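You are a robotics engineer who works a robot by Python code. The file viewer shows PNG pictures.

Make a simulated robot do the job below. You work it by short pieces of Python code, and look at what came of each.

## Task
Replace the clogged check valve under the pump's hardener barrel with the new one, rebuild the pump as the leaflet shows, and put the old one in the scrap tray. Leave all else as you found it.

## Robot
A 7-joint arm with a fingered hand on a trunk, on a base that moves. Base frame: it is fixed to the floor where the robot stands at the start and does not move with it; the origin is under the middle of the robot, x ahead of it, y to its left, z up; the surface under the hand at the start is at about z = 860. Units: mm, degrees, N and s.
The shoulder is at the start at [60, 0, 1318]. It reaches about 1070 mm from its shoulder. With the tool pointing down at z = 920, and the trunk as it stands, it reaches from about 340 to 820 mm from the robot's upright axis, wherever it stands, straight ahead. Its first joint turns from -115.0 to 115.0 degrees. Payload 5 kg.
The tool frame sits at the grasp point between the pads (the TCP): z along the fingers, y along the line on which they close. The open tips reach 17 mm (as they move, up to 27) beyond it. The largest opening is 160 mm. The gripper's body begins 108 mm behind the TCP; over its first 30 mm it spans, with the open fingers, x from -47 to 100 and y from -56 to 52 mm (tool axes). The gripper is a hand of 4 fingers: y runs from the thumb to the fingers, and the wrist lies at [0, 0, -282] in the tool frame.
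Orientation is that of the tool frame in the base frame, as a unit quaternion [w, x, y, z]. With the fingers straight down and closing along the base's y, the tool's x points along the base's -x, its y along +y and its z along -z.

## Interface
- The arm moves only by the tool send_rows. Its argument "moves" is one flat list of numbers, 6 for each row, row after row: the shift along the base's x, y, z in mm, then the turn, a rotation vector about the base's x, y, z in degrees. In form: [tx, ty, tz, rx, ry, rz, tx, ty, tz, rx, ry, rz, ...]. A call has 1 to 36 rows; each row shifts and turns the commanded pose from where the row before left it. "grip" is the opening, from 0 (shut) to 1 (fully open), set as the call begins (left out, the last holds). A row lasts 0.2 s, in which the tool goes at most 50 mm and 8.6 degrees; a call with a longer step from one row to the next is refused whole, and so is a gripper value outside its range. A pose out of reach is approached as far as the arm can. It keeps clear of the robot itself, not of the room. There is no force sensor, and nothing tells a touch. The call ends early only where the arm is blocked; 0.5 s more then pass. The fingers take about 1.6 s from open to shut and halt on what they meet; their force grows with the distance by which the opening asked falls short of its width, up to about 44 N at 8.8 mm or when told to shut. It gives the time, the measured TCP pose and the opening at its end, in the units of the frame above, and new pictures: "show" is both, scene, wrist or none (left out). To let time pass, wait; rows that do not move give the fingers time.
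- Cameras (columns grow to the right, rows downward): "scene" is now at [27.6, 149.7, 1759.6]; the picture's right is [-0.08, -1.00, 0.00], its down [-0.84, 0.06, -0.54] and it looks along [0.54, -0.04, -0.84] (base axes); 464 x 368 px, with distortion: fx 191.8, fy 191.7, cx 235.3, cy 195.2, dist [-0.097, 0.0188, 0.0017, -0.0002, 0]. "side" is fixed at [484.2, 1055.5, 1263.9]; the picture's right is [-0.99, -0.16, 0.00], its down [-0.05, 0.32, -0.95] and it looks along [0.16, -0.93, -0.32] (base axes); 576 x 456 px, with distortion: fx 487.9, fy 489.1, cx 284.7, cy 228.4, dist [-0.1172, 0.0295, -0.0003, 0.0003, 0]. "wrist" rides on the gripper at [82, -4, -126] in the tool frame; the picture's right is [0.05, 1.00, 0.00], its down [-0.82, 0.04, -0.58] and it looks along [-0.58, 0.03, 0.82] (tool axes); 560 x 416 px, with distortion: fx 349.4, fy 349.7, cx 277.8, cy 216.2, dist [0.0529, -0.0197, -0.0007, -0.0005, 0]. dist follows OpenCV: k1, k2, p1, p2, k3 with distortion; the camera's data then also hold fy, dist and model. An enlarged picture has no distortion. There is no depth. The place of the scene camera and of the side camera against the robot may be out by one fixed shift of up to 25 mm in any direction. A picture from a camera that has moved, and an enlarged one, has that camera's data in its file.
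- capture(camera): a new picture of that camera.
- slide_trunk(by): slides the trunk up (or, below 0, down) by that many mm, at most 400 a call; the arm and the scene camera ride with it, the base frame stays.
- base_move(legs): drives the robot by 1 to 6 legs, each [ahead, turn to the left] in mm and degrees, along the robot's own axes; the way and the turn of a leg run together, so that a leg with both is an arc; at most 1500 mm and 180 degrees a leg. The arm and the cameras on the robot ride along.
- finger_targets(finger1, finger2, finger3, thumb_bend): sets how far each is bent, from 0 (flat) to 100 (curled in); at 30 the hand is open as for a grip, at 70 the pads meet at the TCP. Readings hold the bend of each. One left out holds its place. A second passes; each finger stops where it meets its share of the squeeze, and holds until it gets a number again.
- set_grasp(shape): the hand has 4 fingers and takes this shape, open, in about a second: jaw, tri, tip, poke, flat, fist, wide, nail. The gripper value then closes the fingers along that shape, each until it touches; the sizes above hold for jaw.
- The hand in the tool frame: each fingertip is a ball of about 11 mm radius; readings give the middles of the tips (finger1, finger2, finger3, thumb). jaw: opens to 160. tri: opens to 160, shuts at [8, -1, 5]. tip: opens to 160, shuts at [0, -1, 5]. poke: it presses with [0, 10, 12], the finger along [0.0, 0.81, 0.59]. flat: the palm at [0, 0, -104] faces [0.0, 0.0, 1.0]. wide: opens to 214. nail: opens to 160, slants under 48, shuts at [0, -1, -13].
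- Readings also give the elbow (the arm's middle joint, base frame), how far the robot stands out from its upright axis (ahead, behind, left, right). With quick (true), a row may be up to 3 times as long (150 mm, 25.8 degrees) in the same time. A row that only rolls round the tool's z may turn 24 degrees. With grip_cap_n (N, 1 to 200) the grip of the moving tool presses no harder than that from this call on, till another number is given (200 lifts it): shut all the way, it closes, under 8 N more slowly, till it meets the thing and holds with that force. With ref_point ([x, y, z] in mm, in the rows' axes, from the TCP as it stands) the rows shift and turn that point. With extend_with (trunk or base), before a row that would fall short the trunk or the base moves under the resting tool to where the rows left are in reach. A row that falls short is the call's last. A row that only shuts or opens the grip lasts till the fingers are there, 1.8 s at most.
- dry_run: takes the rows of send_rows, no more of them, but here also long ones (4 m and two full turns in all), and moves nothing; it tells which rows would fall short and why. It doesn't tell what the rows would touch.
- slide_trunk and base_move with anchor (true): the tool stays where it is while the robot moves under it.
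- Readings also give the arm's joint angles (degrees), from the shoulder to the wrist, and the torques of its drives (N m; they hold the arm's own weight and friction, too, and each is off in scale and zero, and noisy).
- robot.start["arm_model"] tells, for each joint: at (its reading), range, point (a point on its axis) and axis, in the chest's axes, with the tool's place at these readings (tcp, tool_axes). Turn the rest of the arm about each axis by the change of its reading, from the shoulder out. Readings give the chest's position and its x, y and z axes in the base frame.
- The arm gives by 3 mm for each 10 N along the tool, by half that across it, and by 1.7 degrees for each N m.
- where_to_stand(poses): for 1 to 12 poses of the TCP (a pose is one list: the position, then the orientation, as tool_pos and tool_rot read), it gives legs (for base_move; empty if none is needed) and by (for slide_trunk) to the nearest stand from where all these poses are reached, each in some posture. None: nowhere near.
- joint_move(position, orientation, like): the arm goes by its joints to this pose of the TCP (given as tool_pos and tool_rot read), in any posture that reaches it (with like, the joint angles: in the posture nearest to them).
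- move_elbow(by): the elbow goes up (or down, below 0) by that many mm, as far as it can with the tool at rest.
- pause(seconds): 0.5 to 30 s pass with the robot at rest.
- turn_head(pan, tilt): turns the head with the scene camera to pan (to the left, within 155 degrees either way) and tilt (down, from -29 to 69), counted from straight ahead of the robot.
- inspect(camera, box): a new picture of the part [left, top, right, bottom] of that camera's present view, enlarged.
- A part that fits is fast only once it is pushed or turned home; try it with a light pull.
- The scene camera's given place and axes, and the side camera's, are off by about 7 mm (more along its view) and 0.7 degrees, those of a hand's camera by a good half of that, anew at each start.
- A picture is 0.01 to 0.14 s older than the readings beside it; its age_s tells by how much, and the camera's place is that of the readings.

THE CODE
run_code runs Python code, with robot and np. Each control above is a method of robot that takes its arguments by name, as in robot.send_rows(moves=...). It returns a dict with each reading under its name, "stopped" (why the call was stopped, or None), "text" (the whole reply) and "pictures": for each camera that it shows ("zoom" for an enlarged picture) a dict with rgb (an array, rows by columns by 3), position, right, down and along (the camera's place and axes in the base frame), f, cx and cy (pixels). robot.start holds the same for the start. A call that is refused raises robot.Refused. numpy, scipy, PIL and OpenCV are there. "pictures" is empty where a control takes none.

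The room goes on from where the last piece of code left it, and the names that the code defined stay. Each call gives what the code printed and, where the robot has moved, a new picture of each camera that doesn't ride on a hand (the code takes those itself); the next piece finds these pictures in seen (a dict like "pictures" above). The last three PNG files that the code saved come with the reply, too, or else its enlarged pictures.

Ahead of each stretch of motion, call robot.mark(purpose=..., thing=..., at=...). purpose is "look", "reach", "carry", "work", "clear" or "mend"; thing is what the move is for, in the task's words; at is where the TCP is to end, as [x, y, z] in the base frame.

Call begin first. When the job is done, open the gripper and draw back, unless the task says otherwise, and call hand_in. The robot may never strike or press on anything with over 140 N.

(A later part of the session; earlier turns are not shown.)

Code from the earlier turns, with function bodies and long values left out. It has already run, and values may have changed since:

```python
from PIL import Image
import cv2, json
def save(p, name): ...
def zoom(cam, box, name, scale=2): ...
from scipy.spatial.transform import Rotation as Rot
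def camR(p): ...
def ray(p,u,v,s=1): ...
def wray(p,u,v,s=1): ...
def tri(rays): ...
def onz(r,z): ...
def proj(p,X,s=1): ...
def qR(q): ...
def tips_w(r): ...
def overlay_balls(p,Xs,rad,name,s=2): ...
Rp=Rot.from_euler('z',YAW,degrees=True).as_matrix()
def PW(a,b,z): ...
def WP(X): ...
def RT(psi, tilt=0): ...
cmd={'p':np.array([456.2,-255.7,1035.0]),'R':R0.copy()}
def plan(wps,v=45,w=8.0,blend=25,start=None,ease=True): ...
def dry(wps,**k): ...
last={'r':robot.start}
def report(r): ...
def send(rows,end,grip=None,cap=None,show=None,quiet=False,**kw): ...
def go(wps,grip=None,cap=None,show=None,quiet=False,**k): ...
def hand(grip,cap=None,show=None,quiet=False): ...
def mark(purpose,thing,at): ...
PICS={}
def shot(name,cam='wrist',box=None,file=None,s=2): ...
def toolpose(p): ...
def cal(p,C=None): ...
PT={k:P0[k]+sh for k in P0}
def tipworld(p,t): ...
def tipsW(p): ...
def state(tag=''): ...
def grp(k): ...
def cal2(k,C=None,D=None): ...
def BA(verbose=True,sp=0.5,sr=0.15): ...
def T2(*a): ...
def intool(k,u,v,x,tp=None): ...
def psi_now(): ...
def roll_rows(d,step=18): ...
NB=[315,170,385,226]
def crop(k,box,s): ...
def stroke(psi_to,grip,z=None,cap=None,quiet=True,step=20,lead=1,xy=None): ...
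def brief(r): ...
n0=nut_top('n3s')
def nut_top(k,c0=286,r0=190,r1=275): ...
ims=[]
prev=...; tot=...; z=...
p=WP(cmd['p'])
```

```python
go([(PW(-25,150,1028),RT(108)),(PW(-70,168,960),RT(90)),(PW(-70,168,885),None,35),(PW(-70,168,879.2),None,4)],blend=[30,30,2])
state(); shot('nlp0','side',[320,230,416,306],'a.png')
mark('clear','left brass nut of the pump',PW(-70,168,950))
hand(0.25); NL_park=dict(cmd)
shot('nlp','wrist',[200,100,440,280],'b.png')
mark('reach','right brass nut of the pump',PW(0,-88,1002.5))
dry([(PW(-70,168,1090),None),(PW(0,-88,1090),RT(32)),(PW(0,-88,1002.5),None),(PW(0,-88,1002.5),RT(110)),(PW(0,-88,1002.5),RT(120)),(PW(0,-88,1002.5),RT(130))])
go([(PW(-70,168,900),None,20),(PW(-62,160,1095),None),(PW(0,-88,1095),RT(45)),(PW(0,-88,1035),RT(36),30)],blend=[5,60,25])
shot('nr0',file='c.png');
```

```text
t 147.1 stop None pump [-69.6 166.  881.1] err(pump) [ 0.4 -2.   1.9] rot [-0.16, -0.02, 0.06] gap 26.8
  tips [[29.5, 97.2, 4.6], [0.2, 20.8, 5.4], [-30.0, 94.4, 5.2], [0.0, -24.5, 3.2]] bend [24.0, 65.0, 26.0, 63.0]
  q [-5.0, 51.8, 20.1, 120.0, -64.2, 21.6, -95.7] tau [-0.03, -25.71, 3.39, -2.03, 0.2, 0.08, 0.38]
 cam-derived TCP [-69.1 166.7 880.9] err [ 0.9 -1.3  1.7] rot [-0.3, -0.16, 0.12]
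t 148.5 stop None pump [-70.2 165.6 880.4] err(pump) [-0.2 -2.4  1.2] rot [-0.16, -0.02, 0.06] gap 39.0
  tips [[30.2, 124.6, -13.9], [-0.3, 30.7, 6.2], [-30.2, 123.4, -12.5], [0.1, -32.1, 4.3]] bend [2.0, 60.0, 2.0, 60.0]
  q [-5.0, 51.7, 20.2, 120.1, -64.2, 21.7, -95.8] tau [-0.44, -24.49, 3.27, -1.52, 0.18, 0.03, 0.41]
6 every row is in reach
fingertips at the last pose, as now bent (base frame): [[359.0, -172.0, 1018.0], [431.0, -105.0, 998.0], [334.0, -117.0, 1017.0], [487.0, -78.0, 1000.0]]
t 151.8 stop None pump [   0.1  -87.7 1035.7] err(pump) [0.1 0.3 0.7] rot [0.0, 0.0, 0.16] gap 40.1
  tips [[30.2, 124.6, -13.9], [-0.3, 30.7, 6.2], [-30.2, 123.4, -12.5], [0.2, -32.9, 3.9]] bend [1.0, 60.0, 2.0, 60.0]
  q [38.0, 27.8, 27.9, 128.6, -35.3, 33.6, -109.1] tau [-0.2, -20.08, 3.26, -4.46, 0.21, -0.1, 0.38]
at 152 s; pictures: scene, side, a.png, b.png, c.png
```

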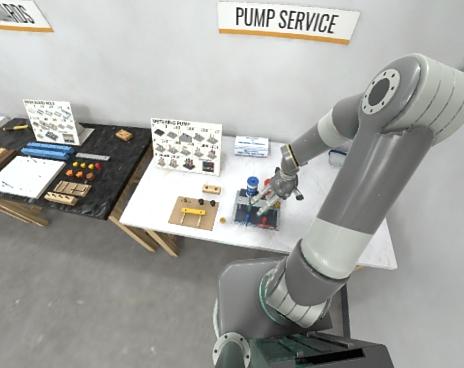

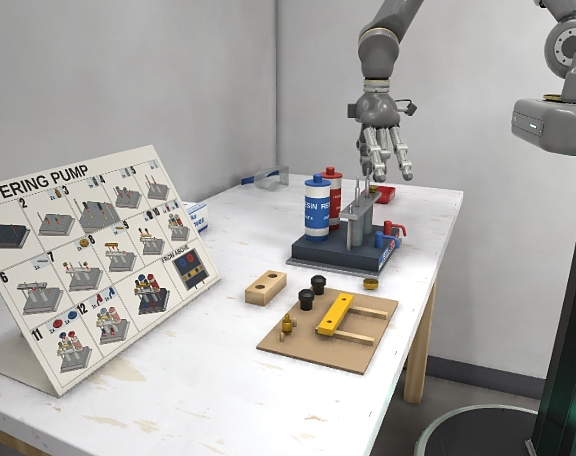

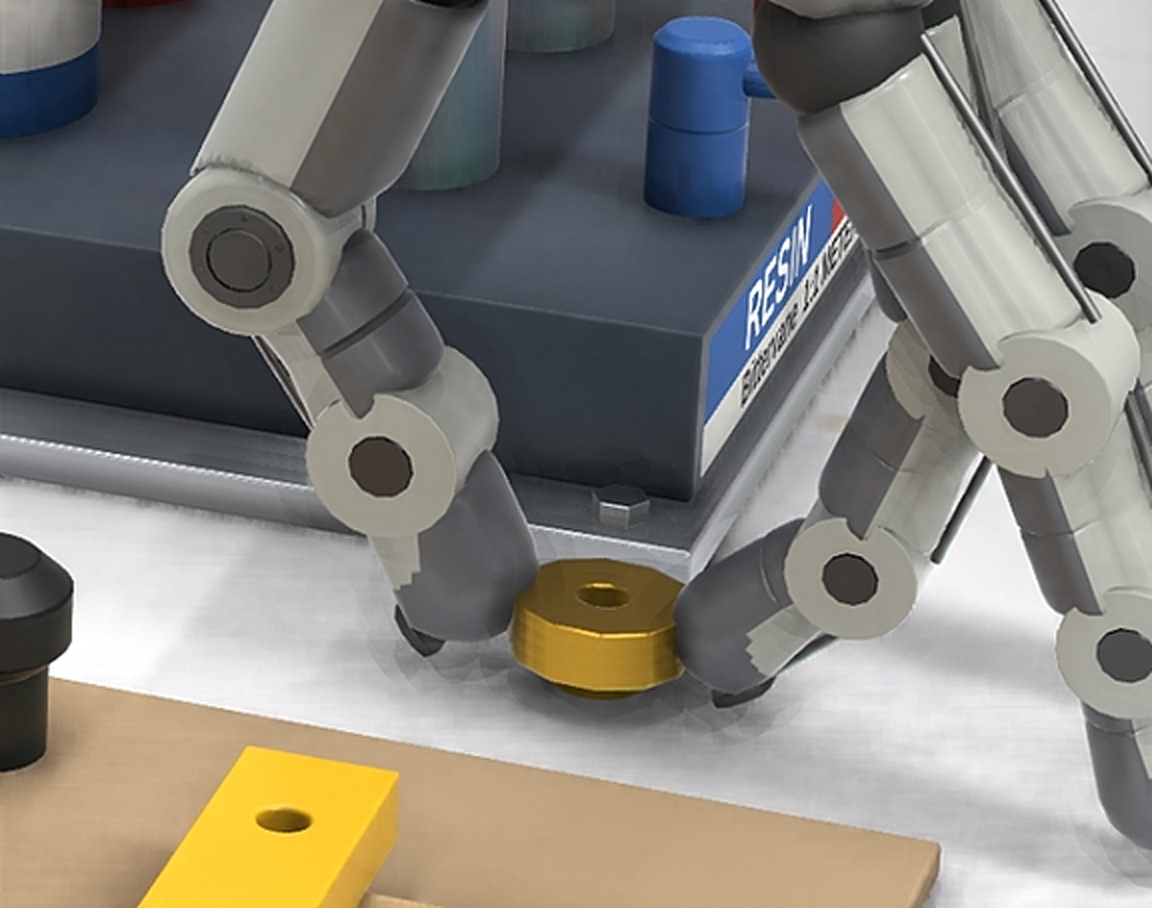

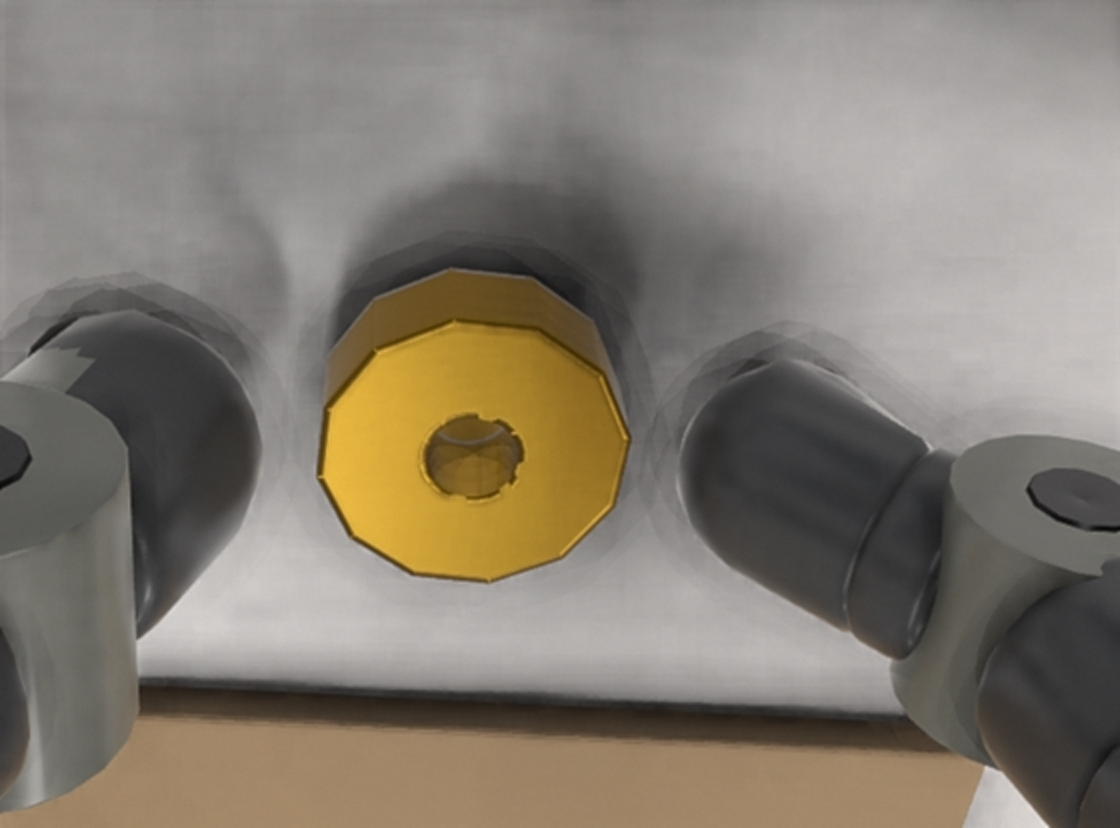

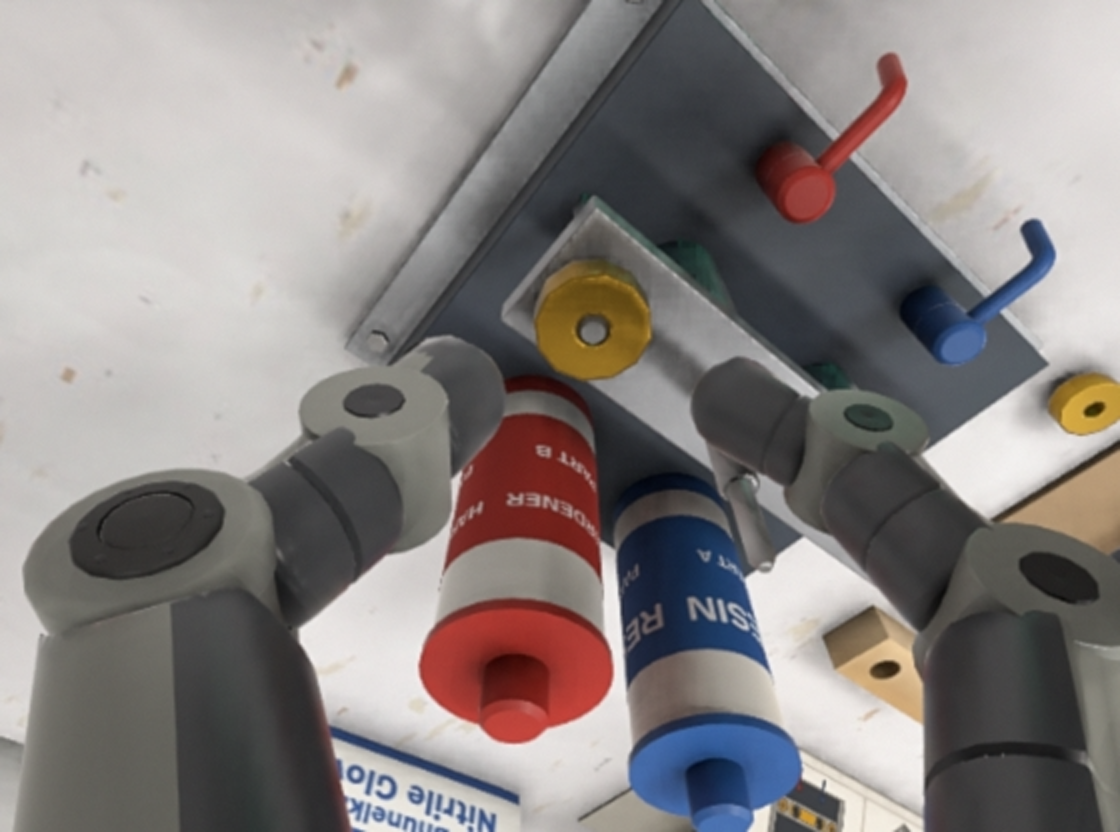

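```python
print(WP(onz(wray(cal2('nr0'),594,331,2),1000)), WP(onz(wray(cal2('nr0'),806,197,2),932.3)),WP(PT['nutR']),WP(PT['spR']))
go([(PW(0.1,-87.8,1002.3),RT(34))],v=15)
shot('nr1','wrist',[200,100,440,280],'a.png')
mark('work','right brass nut of the pump',PW(0,-88,1008))
def stroke2(psi_to,grip,z=None,lead=1,step=14,slow_from=None,quiet=True):
    ps=[psi_now()]; sgn=np.sign(psi_to-ps[0]); tgt=psi_to
    # step sizes: gentle at both ends and near the joint limit
    d=abs(tgt-ps[0]); s=np.linspace(0,d,400); ang=ps[0]+sgn*s
    v=np.full_like(s,float(step))
    if slow_from is not None: v=np.where(ang>slow_from,8.0,v)
    v=np.where((s<8)|(s>d-8),np.minimum(v,8.0),v)
    t=np.r_[0,np.cumsum(np.diff(s)/v[1:])]; n=int(np.ceil(t[-1])); a=np.diff(np.interp(np.linspace(0,t[-1],n+1),t,s))*sgn
    rows=np.zeros((n,6)); rows[:,5]=a; dz=0 if z is None else z-cmd['p'][2]
    ok=np.abs(a)<=8.5; rows[ok,2]=dz/ok.sum()
    end={'p':cmd['p']+[0,0,dz],'R':Rot.from_euler('z',sgn*d,degrees=True).as_matrix()@cmd['R']}
    return send(np.vstack([np.zeros((lead,6)),rows]),end,grip,None,None,quiet)
NBR=[345,150,415,206]
z=1002.3
r=stroke2(120,0.14,z=z+1.0,lead=2,slow_from=100); report(r)
shot('nR0','wrist',[200,100,440,280],'b.png'); shot('nR0s','side',NBR,'c.png');
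```

```text
[  -0.9  -87.6 1000. ] [-53.5 -41.6 932.3] [  0.1 -88.  999.4] [-52.9 -41.7 932.3]
t 153.0 stop None pump [   1.2  -86.7 1005.1] err(pump) [1.1 1.1 2.8] rot [0.01, 0.26, 0.3] gap 40.1
  tips [[30.2, 124.6, -13.9], [-0.3, 30.7, 6.2], [-30.2, 123.4, -12.5], [0.2, -32.9, 3.9]] bend [1.0, 60.0, 2.0, 60.0]
  q [34.4, 32.0, 23.7, 128.3, -37.6, 29.0, -103.1] tau [-0.68, -20.27, 2.19, -4.5, 0.26, -0.05, 0.35]
t 156.2 stop None pump [  -1.7  -87.5 1004. ] err(pump) [-1.8  0.3  0.7] rot [0.0, 0.0, 0.13] gap 26.1
  tips [[30.5, 95.7, 3.5], [0.3, 20.4, 6.7], [-29.7, 104.8, 0.7], [0.5, -24.9, 2.5]] bend [27.0, 65.0, 17.0, 63.0]
  q [52.2, 38.6, 44.0, 128.7, -62.4, 38.3, -172.9] tau [-0.46, -21.51, 4.85, -4.43, -0.06, 0.11, 0.45]
at 156 s; pictures: scene, side, a.png, b.png, c.png
```

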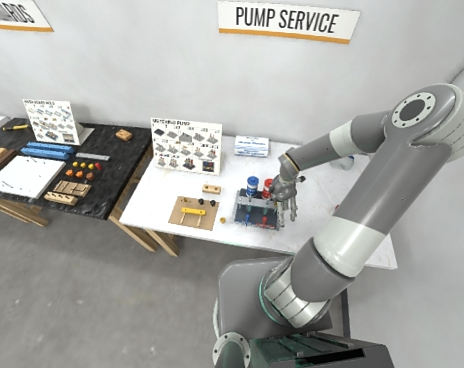

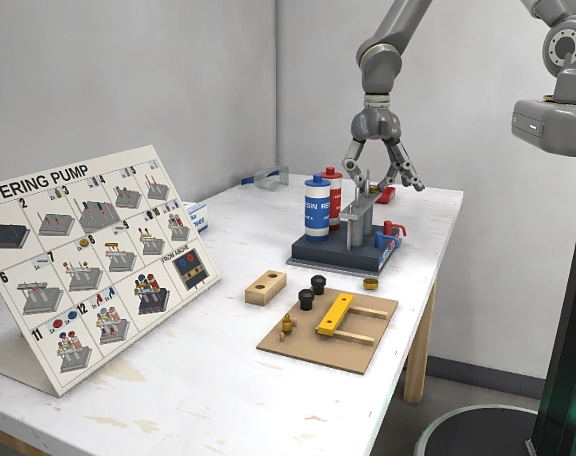

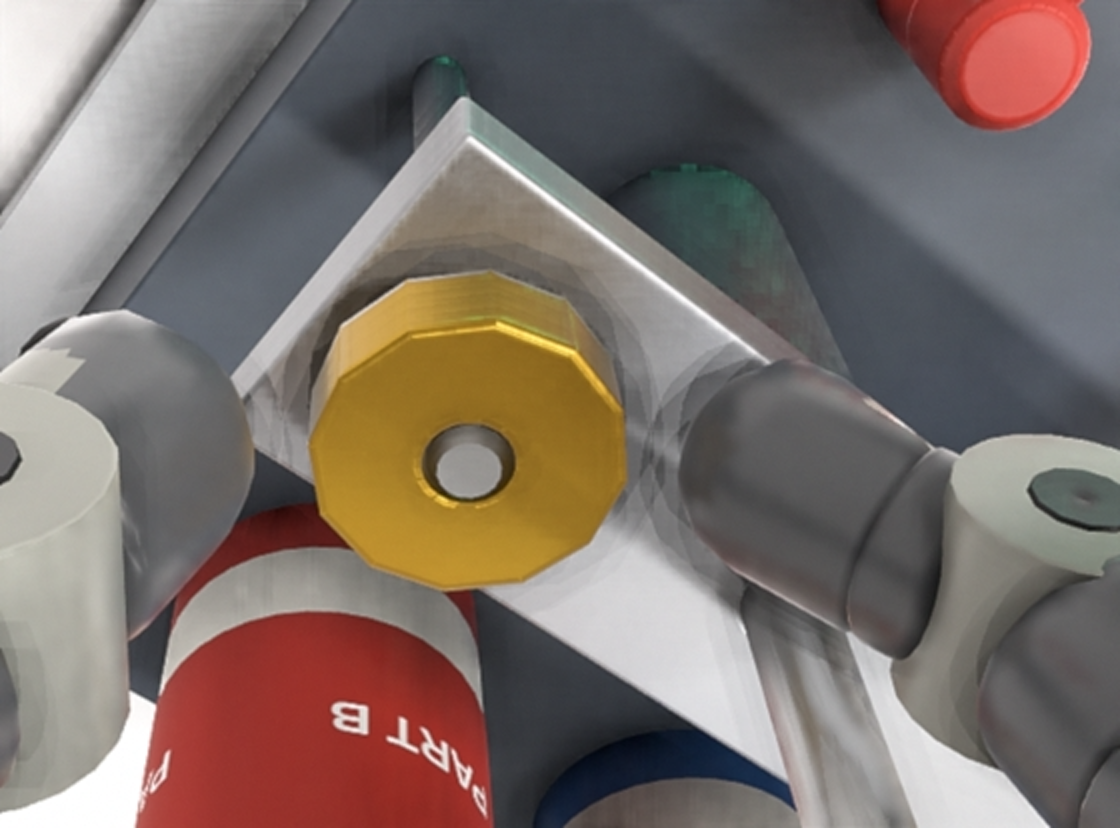

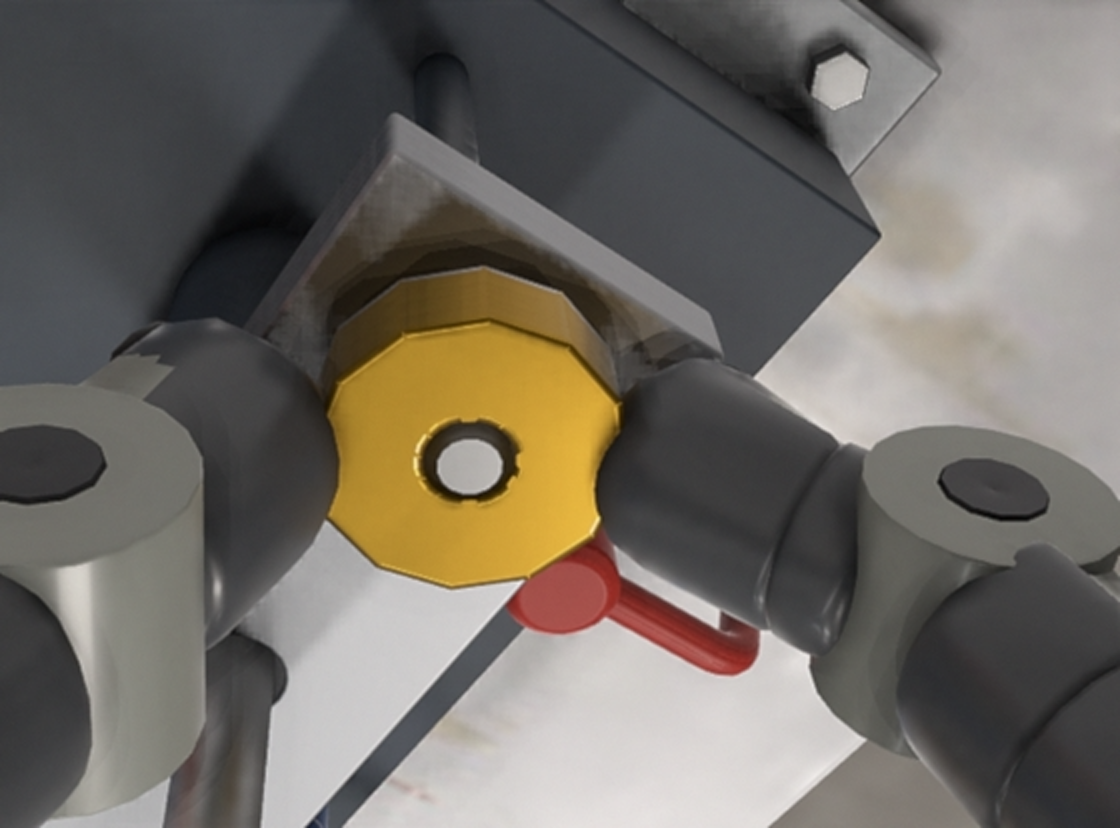

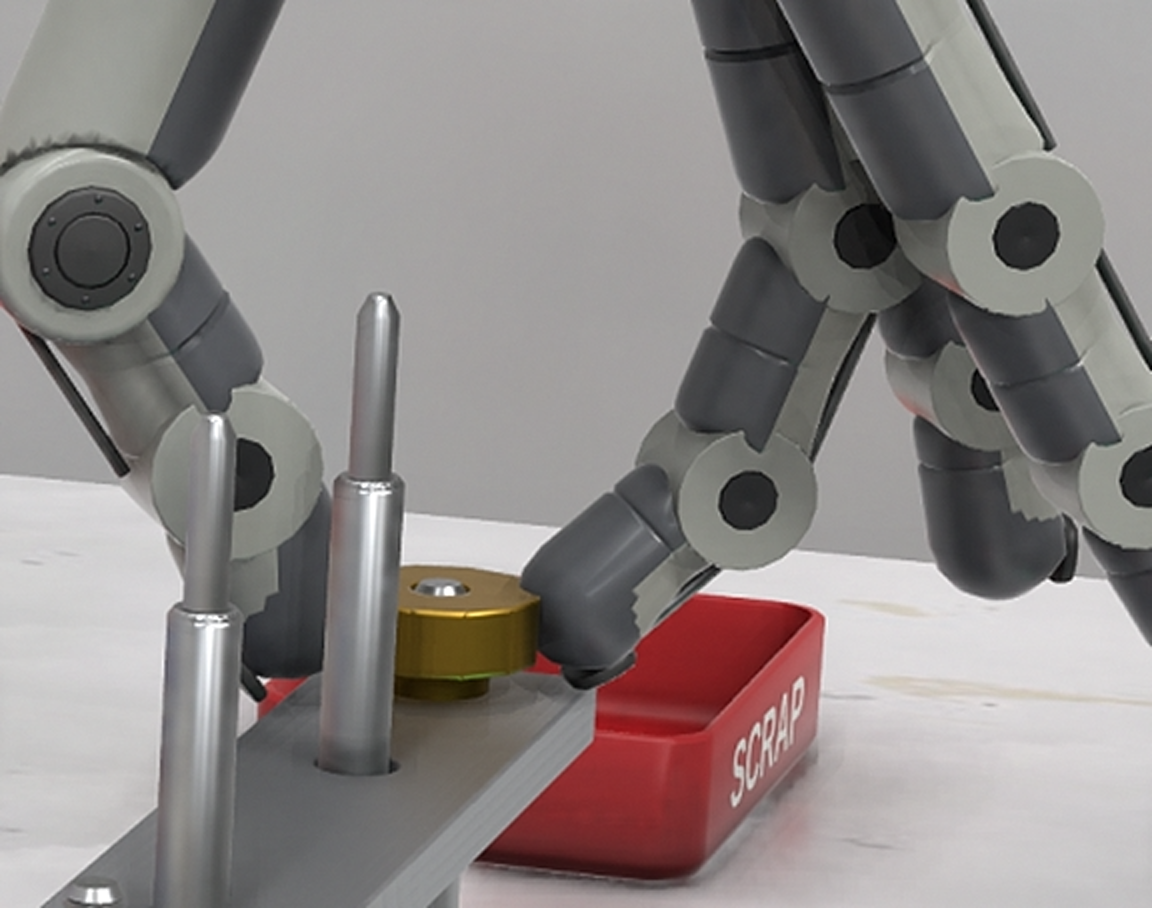

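```python
def topR(k): return nut_top(k,c0=222,r0=230,r1=295)
r0=topR('nR0s'); print(r0); prev=0.3; tot=86; ims=[]
for i in range(1,20):
    z=1002.5+prev
    r=stroke2(33,0.235,z=z,step=16,slow_from=108)
    r=stroke2(120,0.14,z=z+(0.6 if prev<4.2 else 2.0),lead=2,slow_from=102); tot+=87
    shot(f'nR{i}s','side',NBR)
    rise=0.3+(r0-topR(f'nR{i}s'))/3.37; brief(r); print('turned',tot,'rise',round(rise,2))
    if rise-prev>0.65 or rise-prev<0.12: break
    prev=rise
shot('nRe','wrist',[200,100,440,280],'b.png'); shot('nRes','side',NBR,'c.png');
```

```text
283.10382513661204
t 162.2 pump [  -0.3  -88.9 1004.4] dz 1.0 gap 25.4 f2 [0.3, 20.9, 6.5] th [0.7, -24.3, 3.9] tau7 0.38 q7 -172.6
turned 173 rise 0.59
t 168.5 pump [   0.3  -89.1 1004.5] dz 0.8 gap 25.7 f2 [0.5, 21.6, 6.2] th [0.0, -24.7, 2.7] tau7 0.37 q7 -172.7
turned 260 rise 0.87
t 174.4 pump [  -0.4  -88.2 1005.7] dz 1.7 gap 27.0 f2 [-0.2, 20.5, 4.2] th [0.5, -25.3, 2.9] tau7 0.43 q7 -173.0
turned 347 rise 1.18
t 180.7 pump [   0.   -88.5 1005.9] dz 1.6 gap 25.4 f2 [-0.2, 21.5, 5.6] th [-0.1, -24.2, 4.4] tau7 0.44 q7 -172.4
turned 434 rise 1.51
t 186.5 pump [  -1.5  -89.1 1005. ] dz 0.4 gap 26.0 f2 [0.0, 21.4, 5.8] th [0.3, -24.6, 3.6] tau7 0.37 q7 -172.3
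turned 521 rise 1.8
t 192.1 pump [  -1.6  -89.3 1006.6] dz 1.7 gap 24.5 f2 [-0.1, 21.6, 6.2] th [0.1, -25.2, 3.7] tau7 0.36 q7 -172.1
turned 608 rise 2.06
t 197.8 pump [  -1.3  -89.6 1006.5] dz 1.3 gap 25.4 f2 [-0.2, 21.9, 6.6] th [-0.5, -25.0, 4.1] tau7 0.38 q7 -172.1
turned 695 rise 2.3
t 203.7 pump [  -1.3  -89.4 1006.9] dz 1.5 gap 25.4 f2 [0.8, 22.3, 5.6] th [0.4, -25.2, 4.0] tau7 0.37 q7 -172.4
turned 782 rise 2.61
t 209.7 pump [  -0.4  -89.2 1007.3] dz 1.6 gap 24.6 f2 [-0.1, 21.8, 6.3] th [-0.7, -24.6, 3.8] tau7 0.41 q7 -172.3
turned 869 rise 2.9
t 215.5 pump [  -0.7  -87.7 1005.7] dz -0.3 gap 26.2 f2 [-0.5, 21.4, 6.2] th [-0.5, -25.0, 3.2] tau7 0.43 q7 -172.0
turned 956 rise 3.22
t 221.5 pump [  -0.6  -87.1 1008.3] dz 2.0 gap 25.9 f2 [0.4, 21.5, 5.4] th [-0.3, -23.6, 3.6] tau7 0.49 q7 -172.2
turned 1043 rise 3.52
t 227.4 pump [   0.   -88.2 1007.6] dz 1.0 gap 26.6 f2 [0.0, 21.1, 5.5] th [0.0, -23.8, 3.1] tau7 0.47 q7 -171.6
turned 1130 rise 3.85
t 234.1 pump [   1.1  -88.2 1008.3] dz 1.3 gap 27.1 f2 [0.3, 21.4, 5.0] th [0.4, -23.6, 3.6] tau7 0.41 q7 -172.0
turned 1217 rise 4.15
t 240.7 pump [   1.5  -88.6 1008.3] dz 1.1 gap 25.9 f2 [0.5, 21.9, 4.9] th [0.3, -24.7, 3.6] tau7 0.44 q7 -172.4
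turned 1304 rise 4.42
t 246.6 pump [  -0.4  -86.9 1007.8] dz -1.1 gap 26.4 f2 [-0.2, 21.9, 4.9] th [-0.1, -24.3, 4.1] tau7 0.38 q7 -172.0
turned 1391 rise 4.68
t 252.5 pump [  -0.8  -88.1 1009.5] dz 0.3 gap 25.6 f2 [0.8, 21.2, 6.3] th [0.3, -25.1, 3.0] tau7 0.43 q7 -172.2
turned 1478 rise 7.63
at 253 s; pictures: scene, side, b.png, c.png
```

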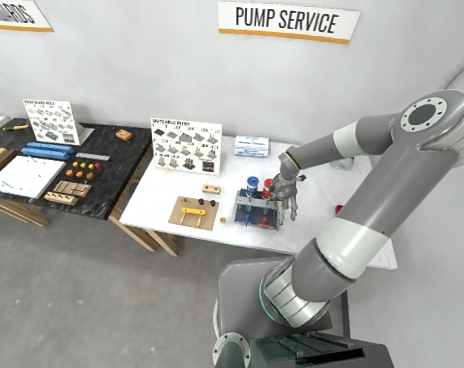

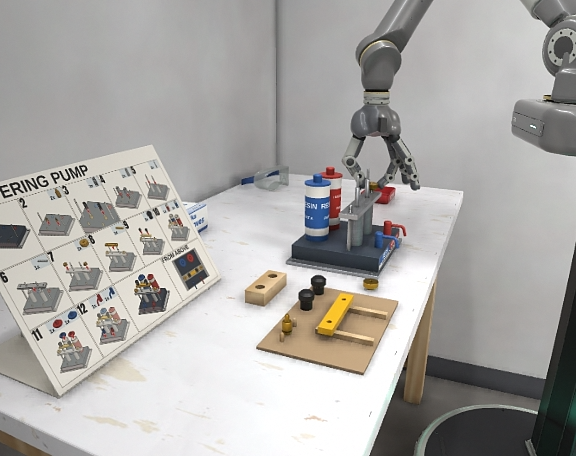

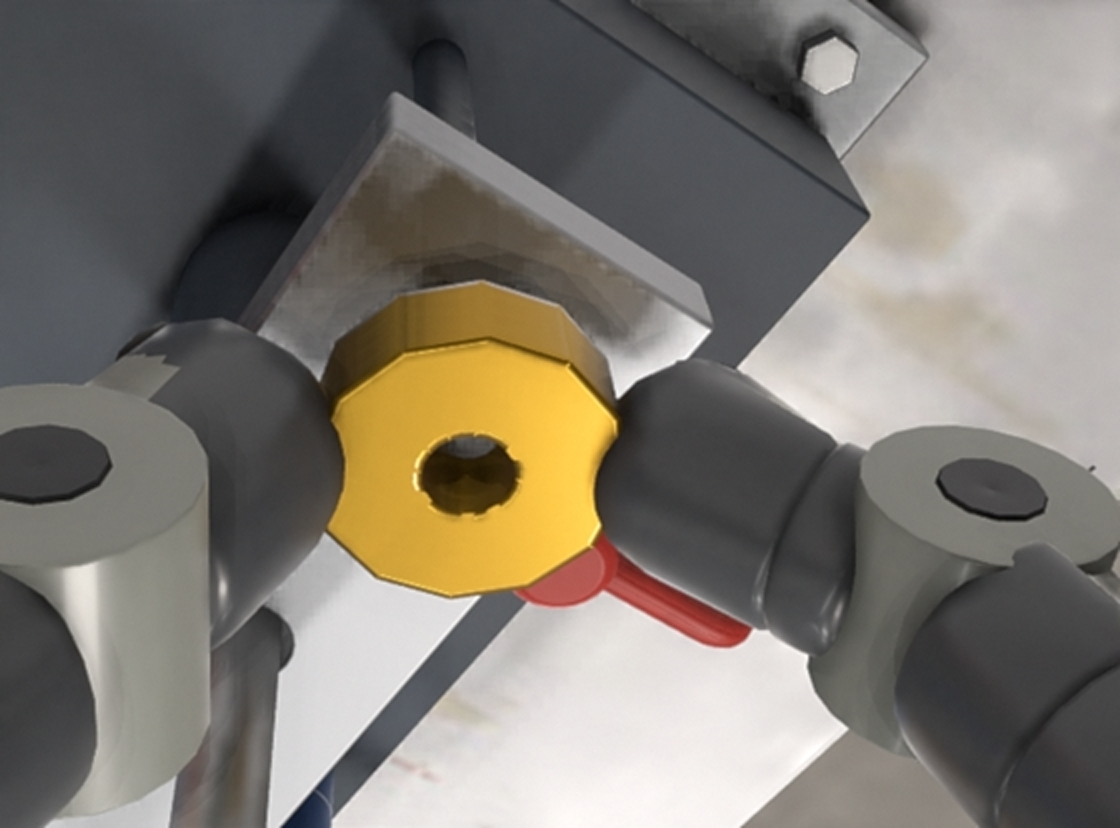

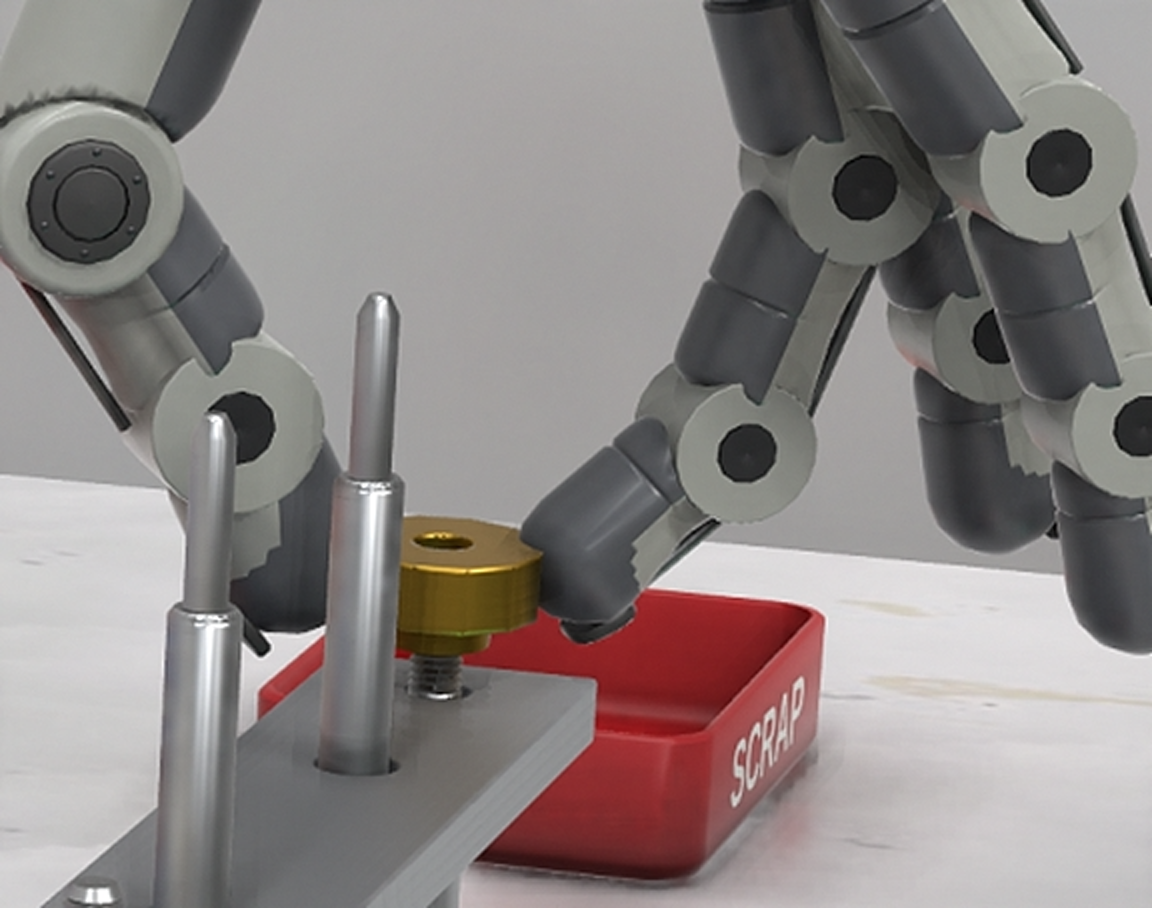

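```python
mark('carry','right brass nut of the pump',PW(-60,-190,880))
p=WP(cmd['p'])
go([(PW(p[0],p[1],1024),None,6),(PW(p[0],p[1],1032),None,15),(PW(-25,-165,1030),RT(98)),(PW(-60,-190,960),RT(80)),(PW(-60,-190,885),None,35),(PW(-60,-190,879),None,4)],blend=[1,4,30,30,2])
shot('nrp0','wrist',[200,100,440,280],'a.png')
mark('clear','right brass nut of the pump',PW(-60,-190,950))
hand(0.25); NR_park=dict(cmd)
shot('nrp','wrist',[200,100,440,280],'b.png')
mark('reach','top plate of the pump',PW(0,0,985))
go([(PW(-60,-190,900),None,20),(PW(-55,-175,1100),None),(PW(0,0,1100),RT(90))],blend=[5,60])
r=robot.set_grasp(shape='jaw'); last['r']=r
hand(0.31)
shot('p0',file='c.png');
```

```text
t 255.4 stop None pump [ -59.5 -191.5  879.8] err(pump) [ 0.5 -1.5  0.8] rot [0.0, 0.0, -0.05] gap 24.9
  tips [[29.7, 94.0, 3.4], [0.8, 21.2, 6.3], [-30.2, 95.1, 4.0], [0.0, -25.3, 4.0]] bend [28.0, 65.0, 27.0, 63.0]
  q [51.3, 50.2, 22.0, 131.4, -93.1, 19.3, -108.9] tau [-0.41, -23.78, 3.9, -0.77, 0.07, 0.06, 0.41]
t 256.9 stop None pump [ -59.4 -191.6  879.8] err(pump) [ 0.6 -1.6  0.8] rot [0.0, 0.0, -0.05] gap 39.6
  tips [[29.2, 123.2, -12.8], [0.3, 30.0, 6.1], [-30.1, 124.7, -13.3], [0.0, -31.8, 2.9]] bend [2.0, 60.0, 1.0, 60.0]
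  q [51.3, 50.2, 22.0, 131.4, -93.2, 19.3, -108.8] tau [-0.35, -22.32, 3.46, -0.56, 0.2, -0.08, 0.44]
t 259.6 stop None pump [  -0.2    0.2 1101.9] err(pump) [-0.2  0.2  1.9] rot [0.05, 0.25, -0.35] gap 39.8
  tips [[29.2, 123.2, -12.8], [0.3, 30.0, 6.1], [-30.0, 121.9, -12.0], [0.0, -31.8, 2.9]] bend [2.0, 60.0, 3.0, 60.0]
  q [52.8, 30.7, 60.2, 125.7, -52.4, 52.6, -146.1] tau [-0.43, -16.66, 5.54, -5.57, 0.21, -0.03, 0.33]
t 263.2 stop None pump [   0.8    0.4 1101.6] err(pump) [0.8 0.4 1.6] rot [0.21, 0.27, -0.26] gap 48.2
  tips [[29.0, 35.2, 5.6], [-0.2, 35.1, 6.6], [-29.2, 35.2, 5.4], [0.3, -36.0, 3.8]] bend [58.0, 58.0, 58.0, 58.0]
  q [52.9, 30.7, 60.2, 125.6, -52.4, 52.4, -146.1] tau [-0.76, -15.77, 5.68, -5.48, 0.12, -0.01, 0.44]
at 263 s; pictures: scene, side, a.png, b.png, c.png
```

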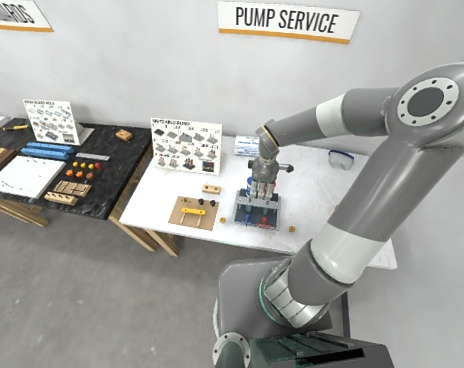

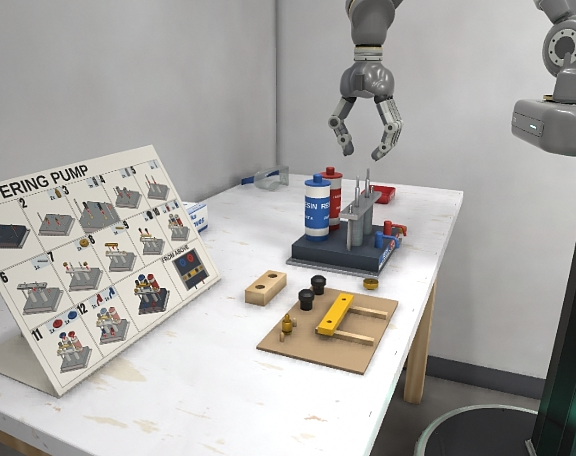

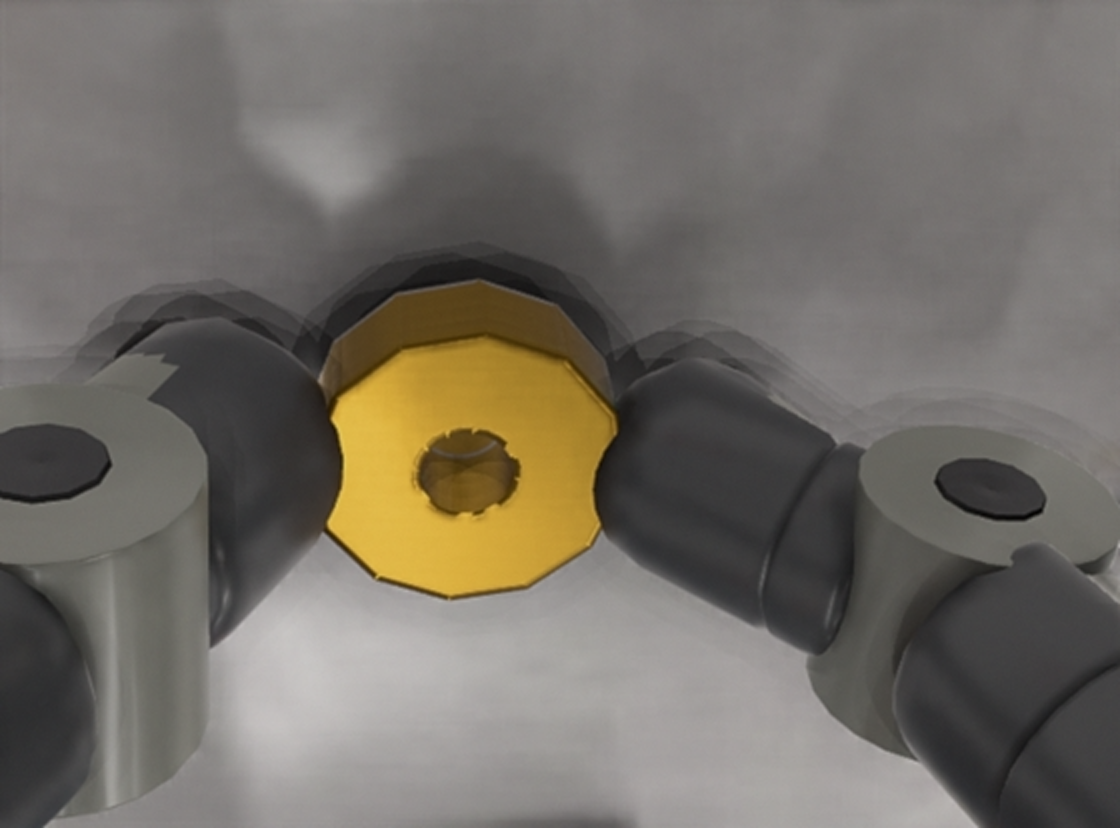

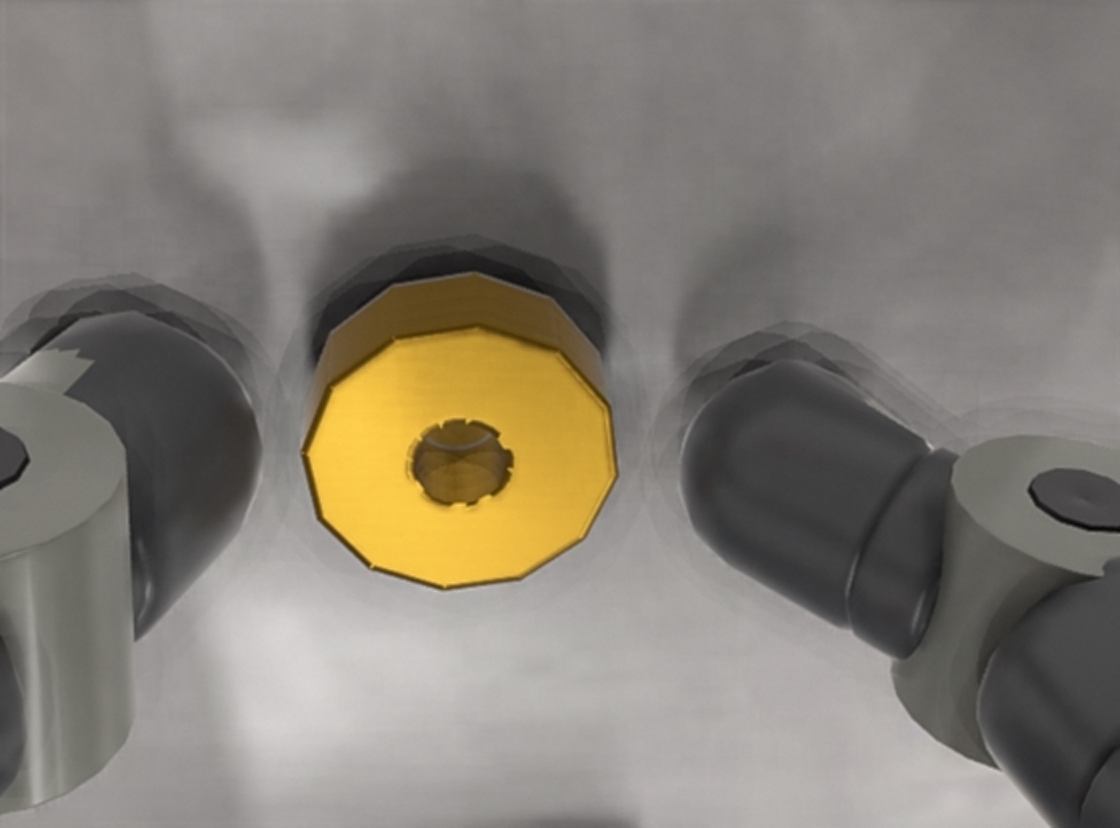

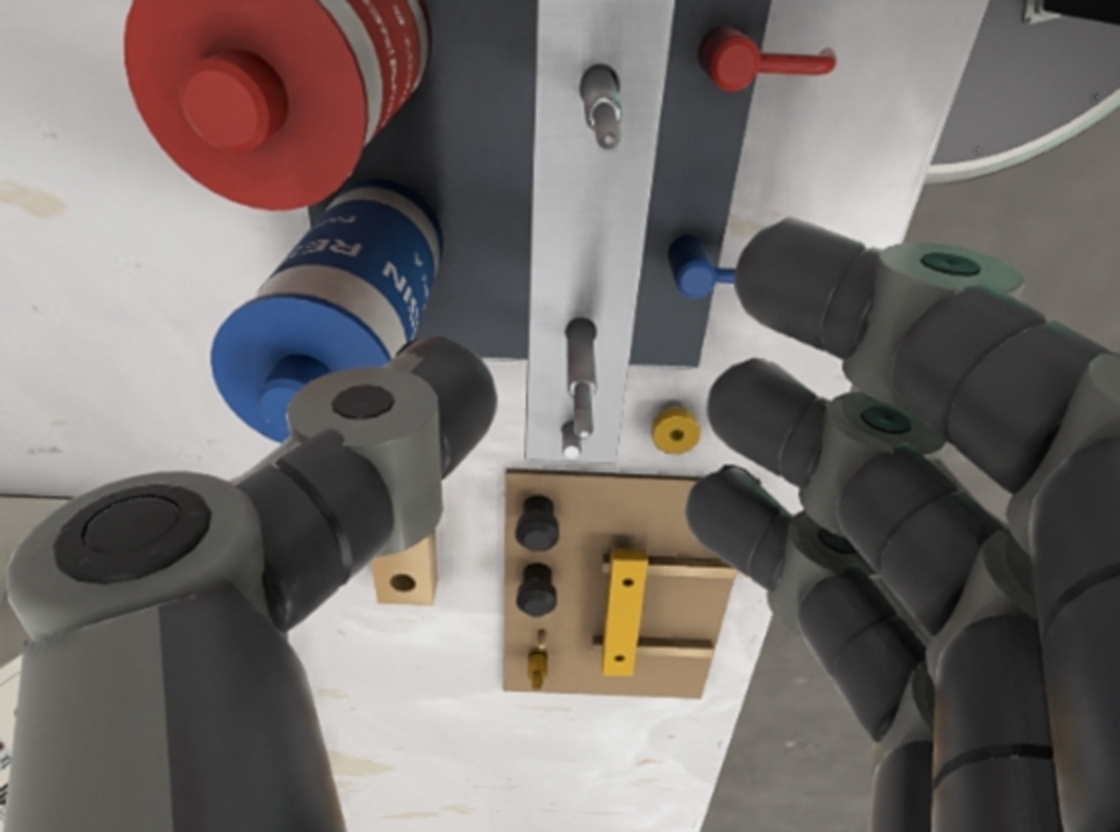

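```python
go([(PW(-1,0,1005),None)],v=30,grip=0.285); state()
shot('p1',file='a.png'); shot('p1s','side',[295,130,415,250],'b.png');
```

```text
t 264.7 stop None pump [  -0.9    0.4 1006.5] err(pump) [0.1 0.4 1.5] rot [0.14, 0.18, -0.35] gap 45.6
  tips [[29.4, 32.8, 5.8], [0.8, 32.8, 5.9], [-29.7, 33.2, 6.5], [0.3, -36.0, 3.8]] bend [59.0, 59.0, 59.0, 59.0]
  q [41.5, 40.3, 46.1, 126.6, -63.7, 41.1, -131.4] tau [-0.36, -19.38, 5.07, -3.58, 0.14, -0.09, 0.46]
 cam-derived TCP [   0.4    1.  1006.4] err [1.4 1.  1.4] rot [0.12, 0.16, -0.32]
at 265 s; pictures: scene, side, a.png, b.png
```

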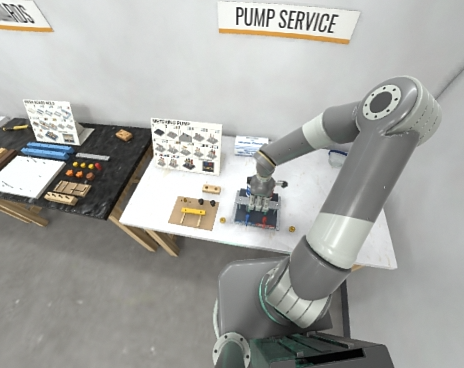

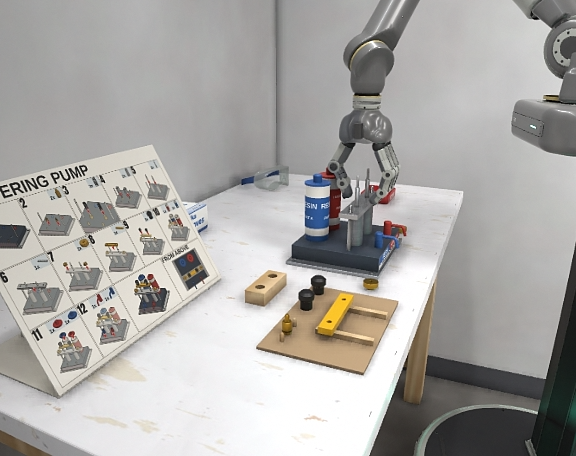

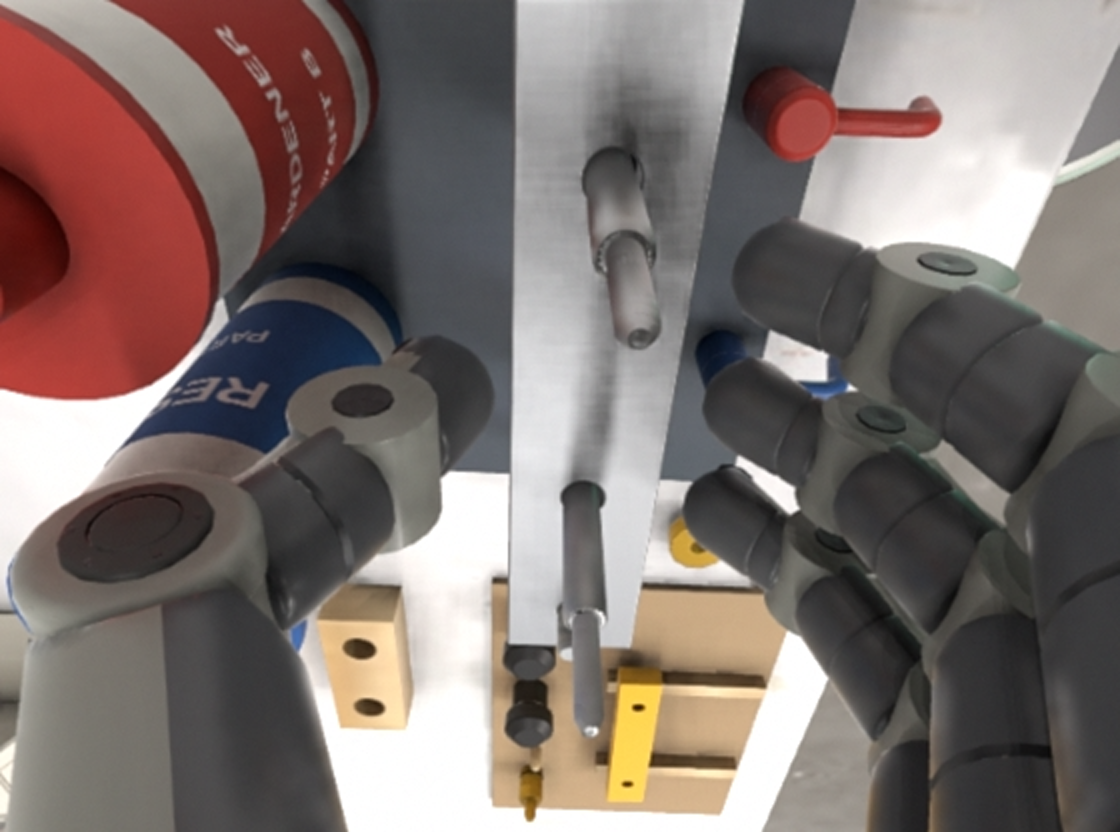

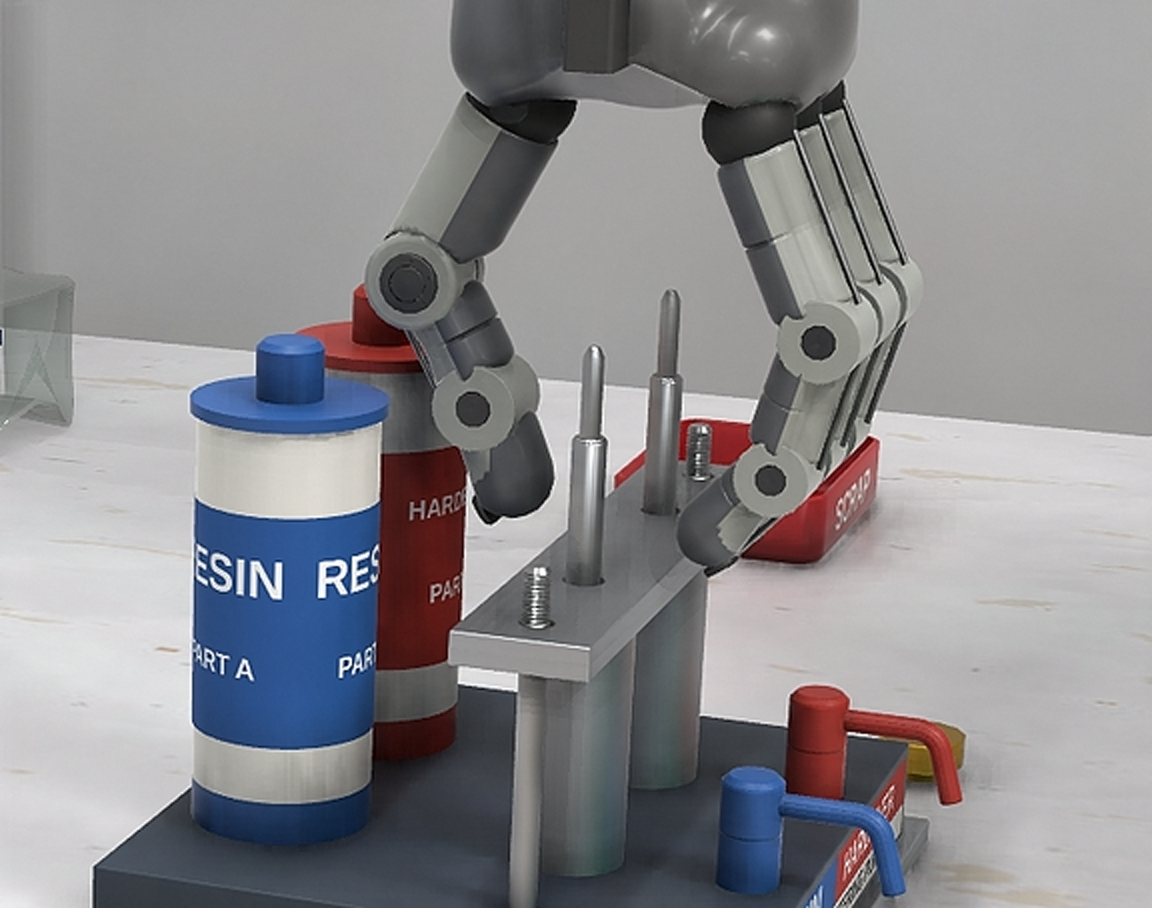

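```python
def intoolw(k,u,v,zw):
    # point seen in a wrist picture at world height zw, relative to that picture's TCP, in pump axes
    p=PICS[k]; tp,Rm=toolpose(p); X=onz(wray(cal(p),u,v,2),zw); return Rp.T@(X-tp)
for u,v in [(511,450),(666,450),(515,50),(736,50),(509,644),(632,648),(613,176),(583,497)]: print((u,v),intoolw('p1',u,v,984))
print(intoolw('p1',804,127,932.3))
```

```text
(511, 450) [ 19.3  26.8 -22.4]
(666, 450) [-20.4  24.7 -22.4]
(515, 50) [ 19.3 -63.1 -22.4]
(736, 50) [-20.2 -64.9 -22.4]
(509, 644) [ 19.1 104.5 -22.4]
(632, 648) [-20.4 104.4 -22.4]
(613, 176) [ -0.3 -42.3 -22.4]
(583, 497) [ -0.3  41.6 -22.4]
[-52.8 -42.3 -74.1]
at 265 s; pictures: none, as the robot has not moved
```

```python
go([(PW(-2.0,-0.3,984.4),None)],v=8); state()
shot('p2',file='a.png')
hand(0.15,cap=30); hand(0.15); state()
shot('p3',file='b.png'); shot('p3s','side',[295,130,415,250],'c.png');
```

```text
t 265.8 stop None pump [ -3.    1.1 985.6] err(pump) [-1.   1.4  1.2] rot [0.07, 0.09, -0.19] gap 45.6
  tips [[29.4, 32.8, 5.8], [0.8, 32.8, 5.9], [-29.7, 33.2, 6.5], [0.3, -36.0, 3.8]] bend [59.0, 59.0, 59.0, 59.0]
  q [39.0, 42.4, 43.0, 126.5, -66.5, 38.6, -127.8] tau [-0.59, -21.18, 5.44, -3.26, 0.08, -0.07, 0.5]
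 cam-derived TCP [ -2.7   0.  984.7] err [-0.7  0.3  0.3] rot [0.02, 0.26, -0.15]
t 266.7 stop None pump [  0.    0.7 985.7] err(pump) [2.  1.  1.3] rot [0.16, 0.02, -0.19] gap 38.6
  tips [[30.2, 27.7, 4.6], [0.7, 28.7, 6.6], [-29.6, 28.3, 4.7], [0.1, -30.5, 3.0]] bend [62.0, 62.0, 62.0, 60.0]
  q [38.9, 42.5, 42.9, 126.3, -66.5, 38.6, -127.9] tau [-0.32, -19.81, 6.01, -1.34, 0.65, 0.8, 0.36]
t 267.0 stop None pump [ -0.3   0.8 985.8] err(pump) [1.7 1.1 1.4] rot [0.16, 0.02, -0.19] gap 37.7
  tips [[30.9, 27.6, 5.2], [-0.1, 27.6, 6.4], [-30.3, 27.4, 6.0], [0.1, -30.5, 3.0]] bend [62.0, 62.0, 62.0, 60.0]
  q [38.9, 42.5, 42.9, 126.3, -66.5, 38.6, -127.9] tau [-1.17, -20.58, 5.88, -1.39, 0.54, 0.51, 0.48]
 cam-derived TCP [ -0.7   0.7 985.4] err [1.3 1.  1. ] rot [0.14, 0.18, -0.23]
at 267 s; pictures: scene, side, a.png, b.png, c.png
```

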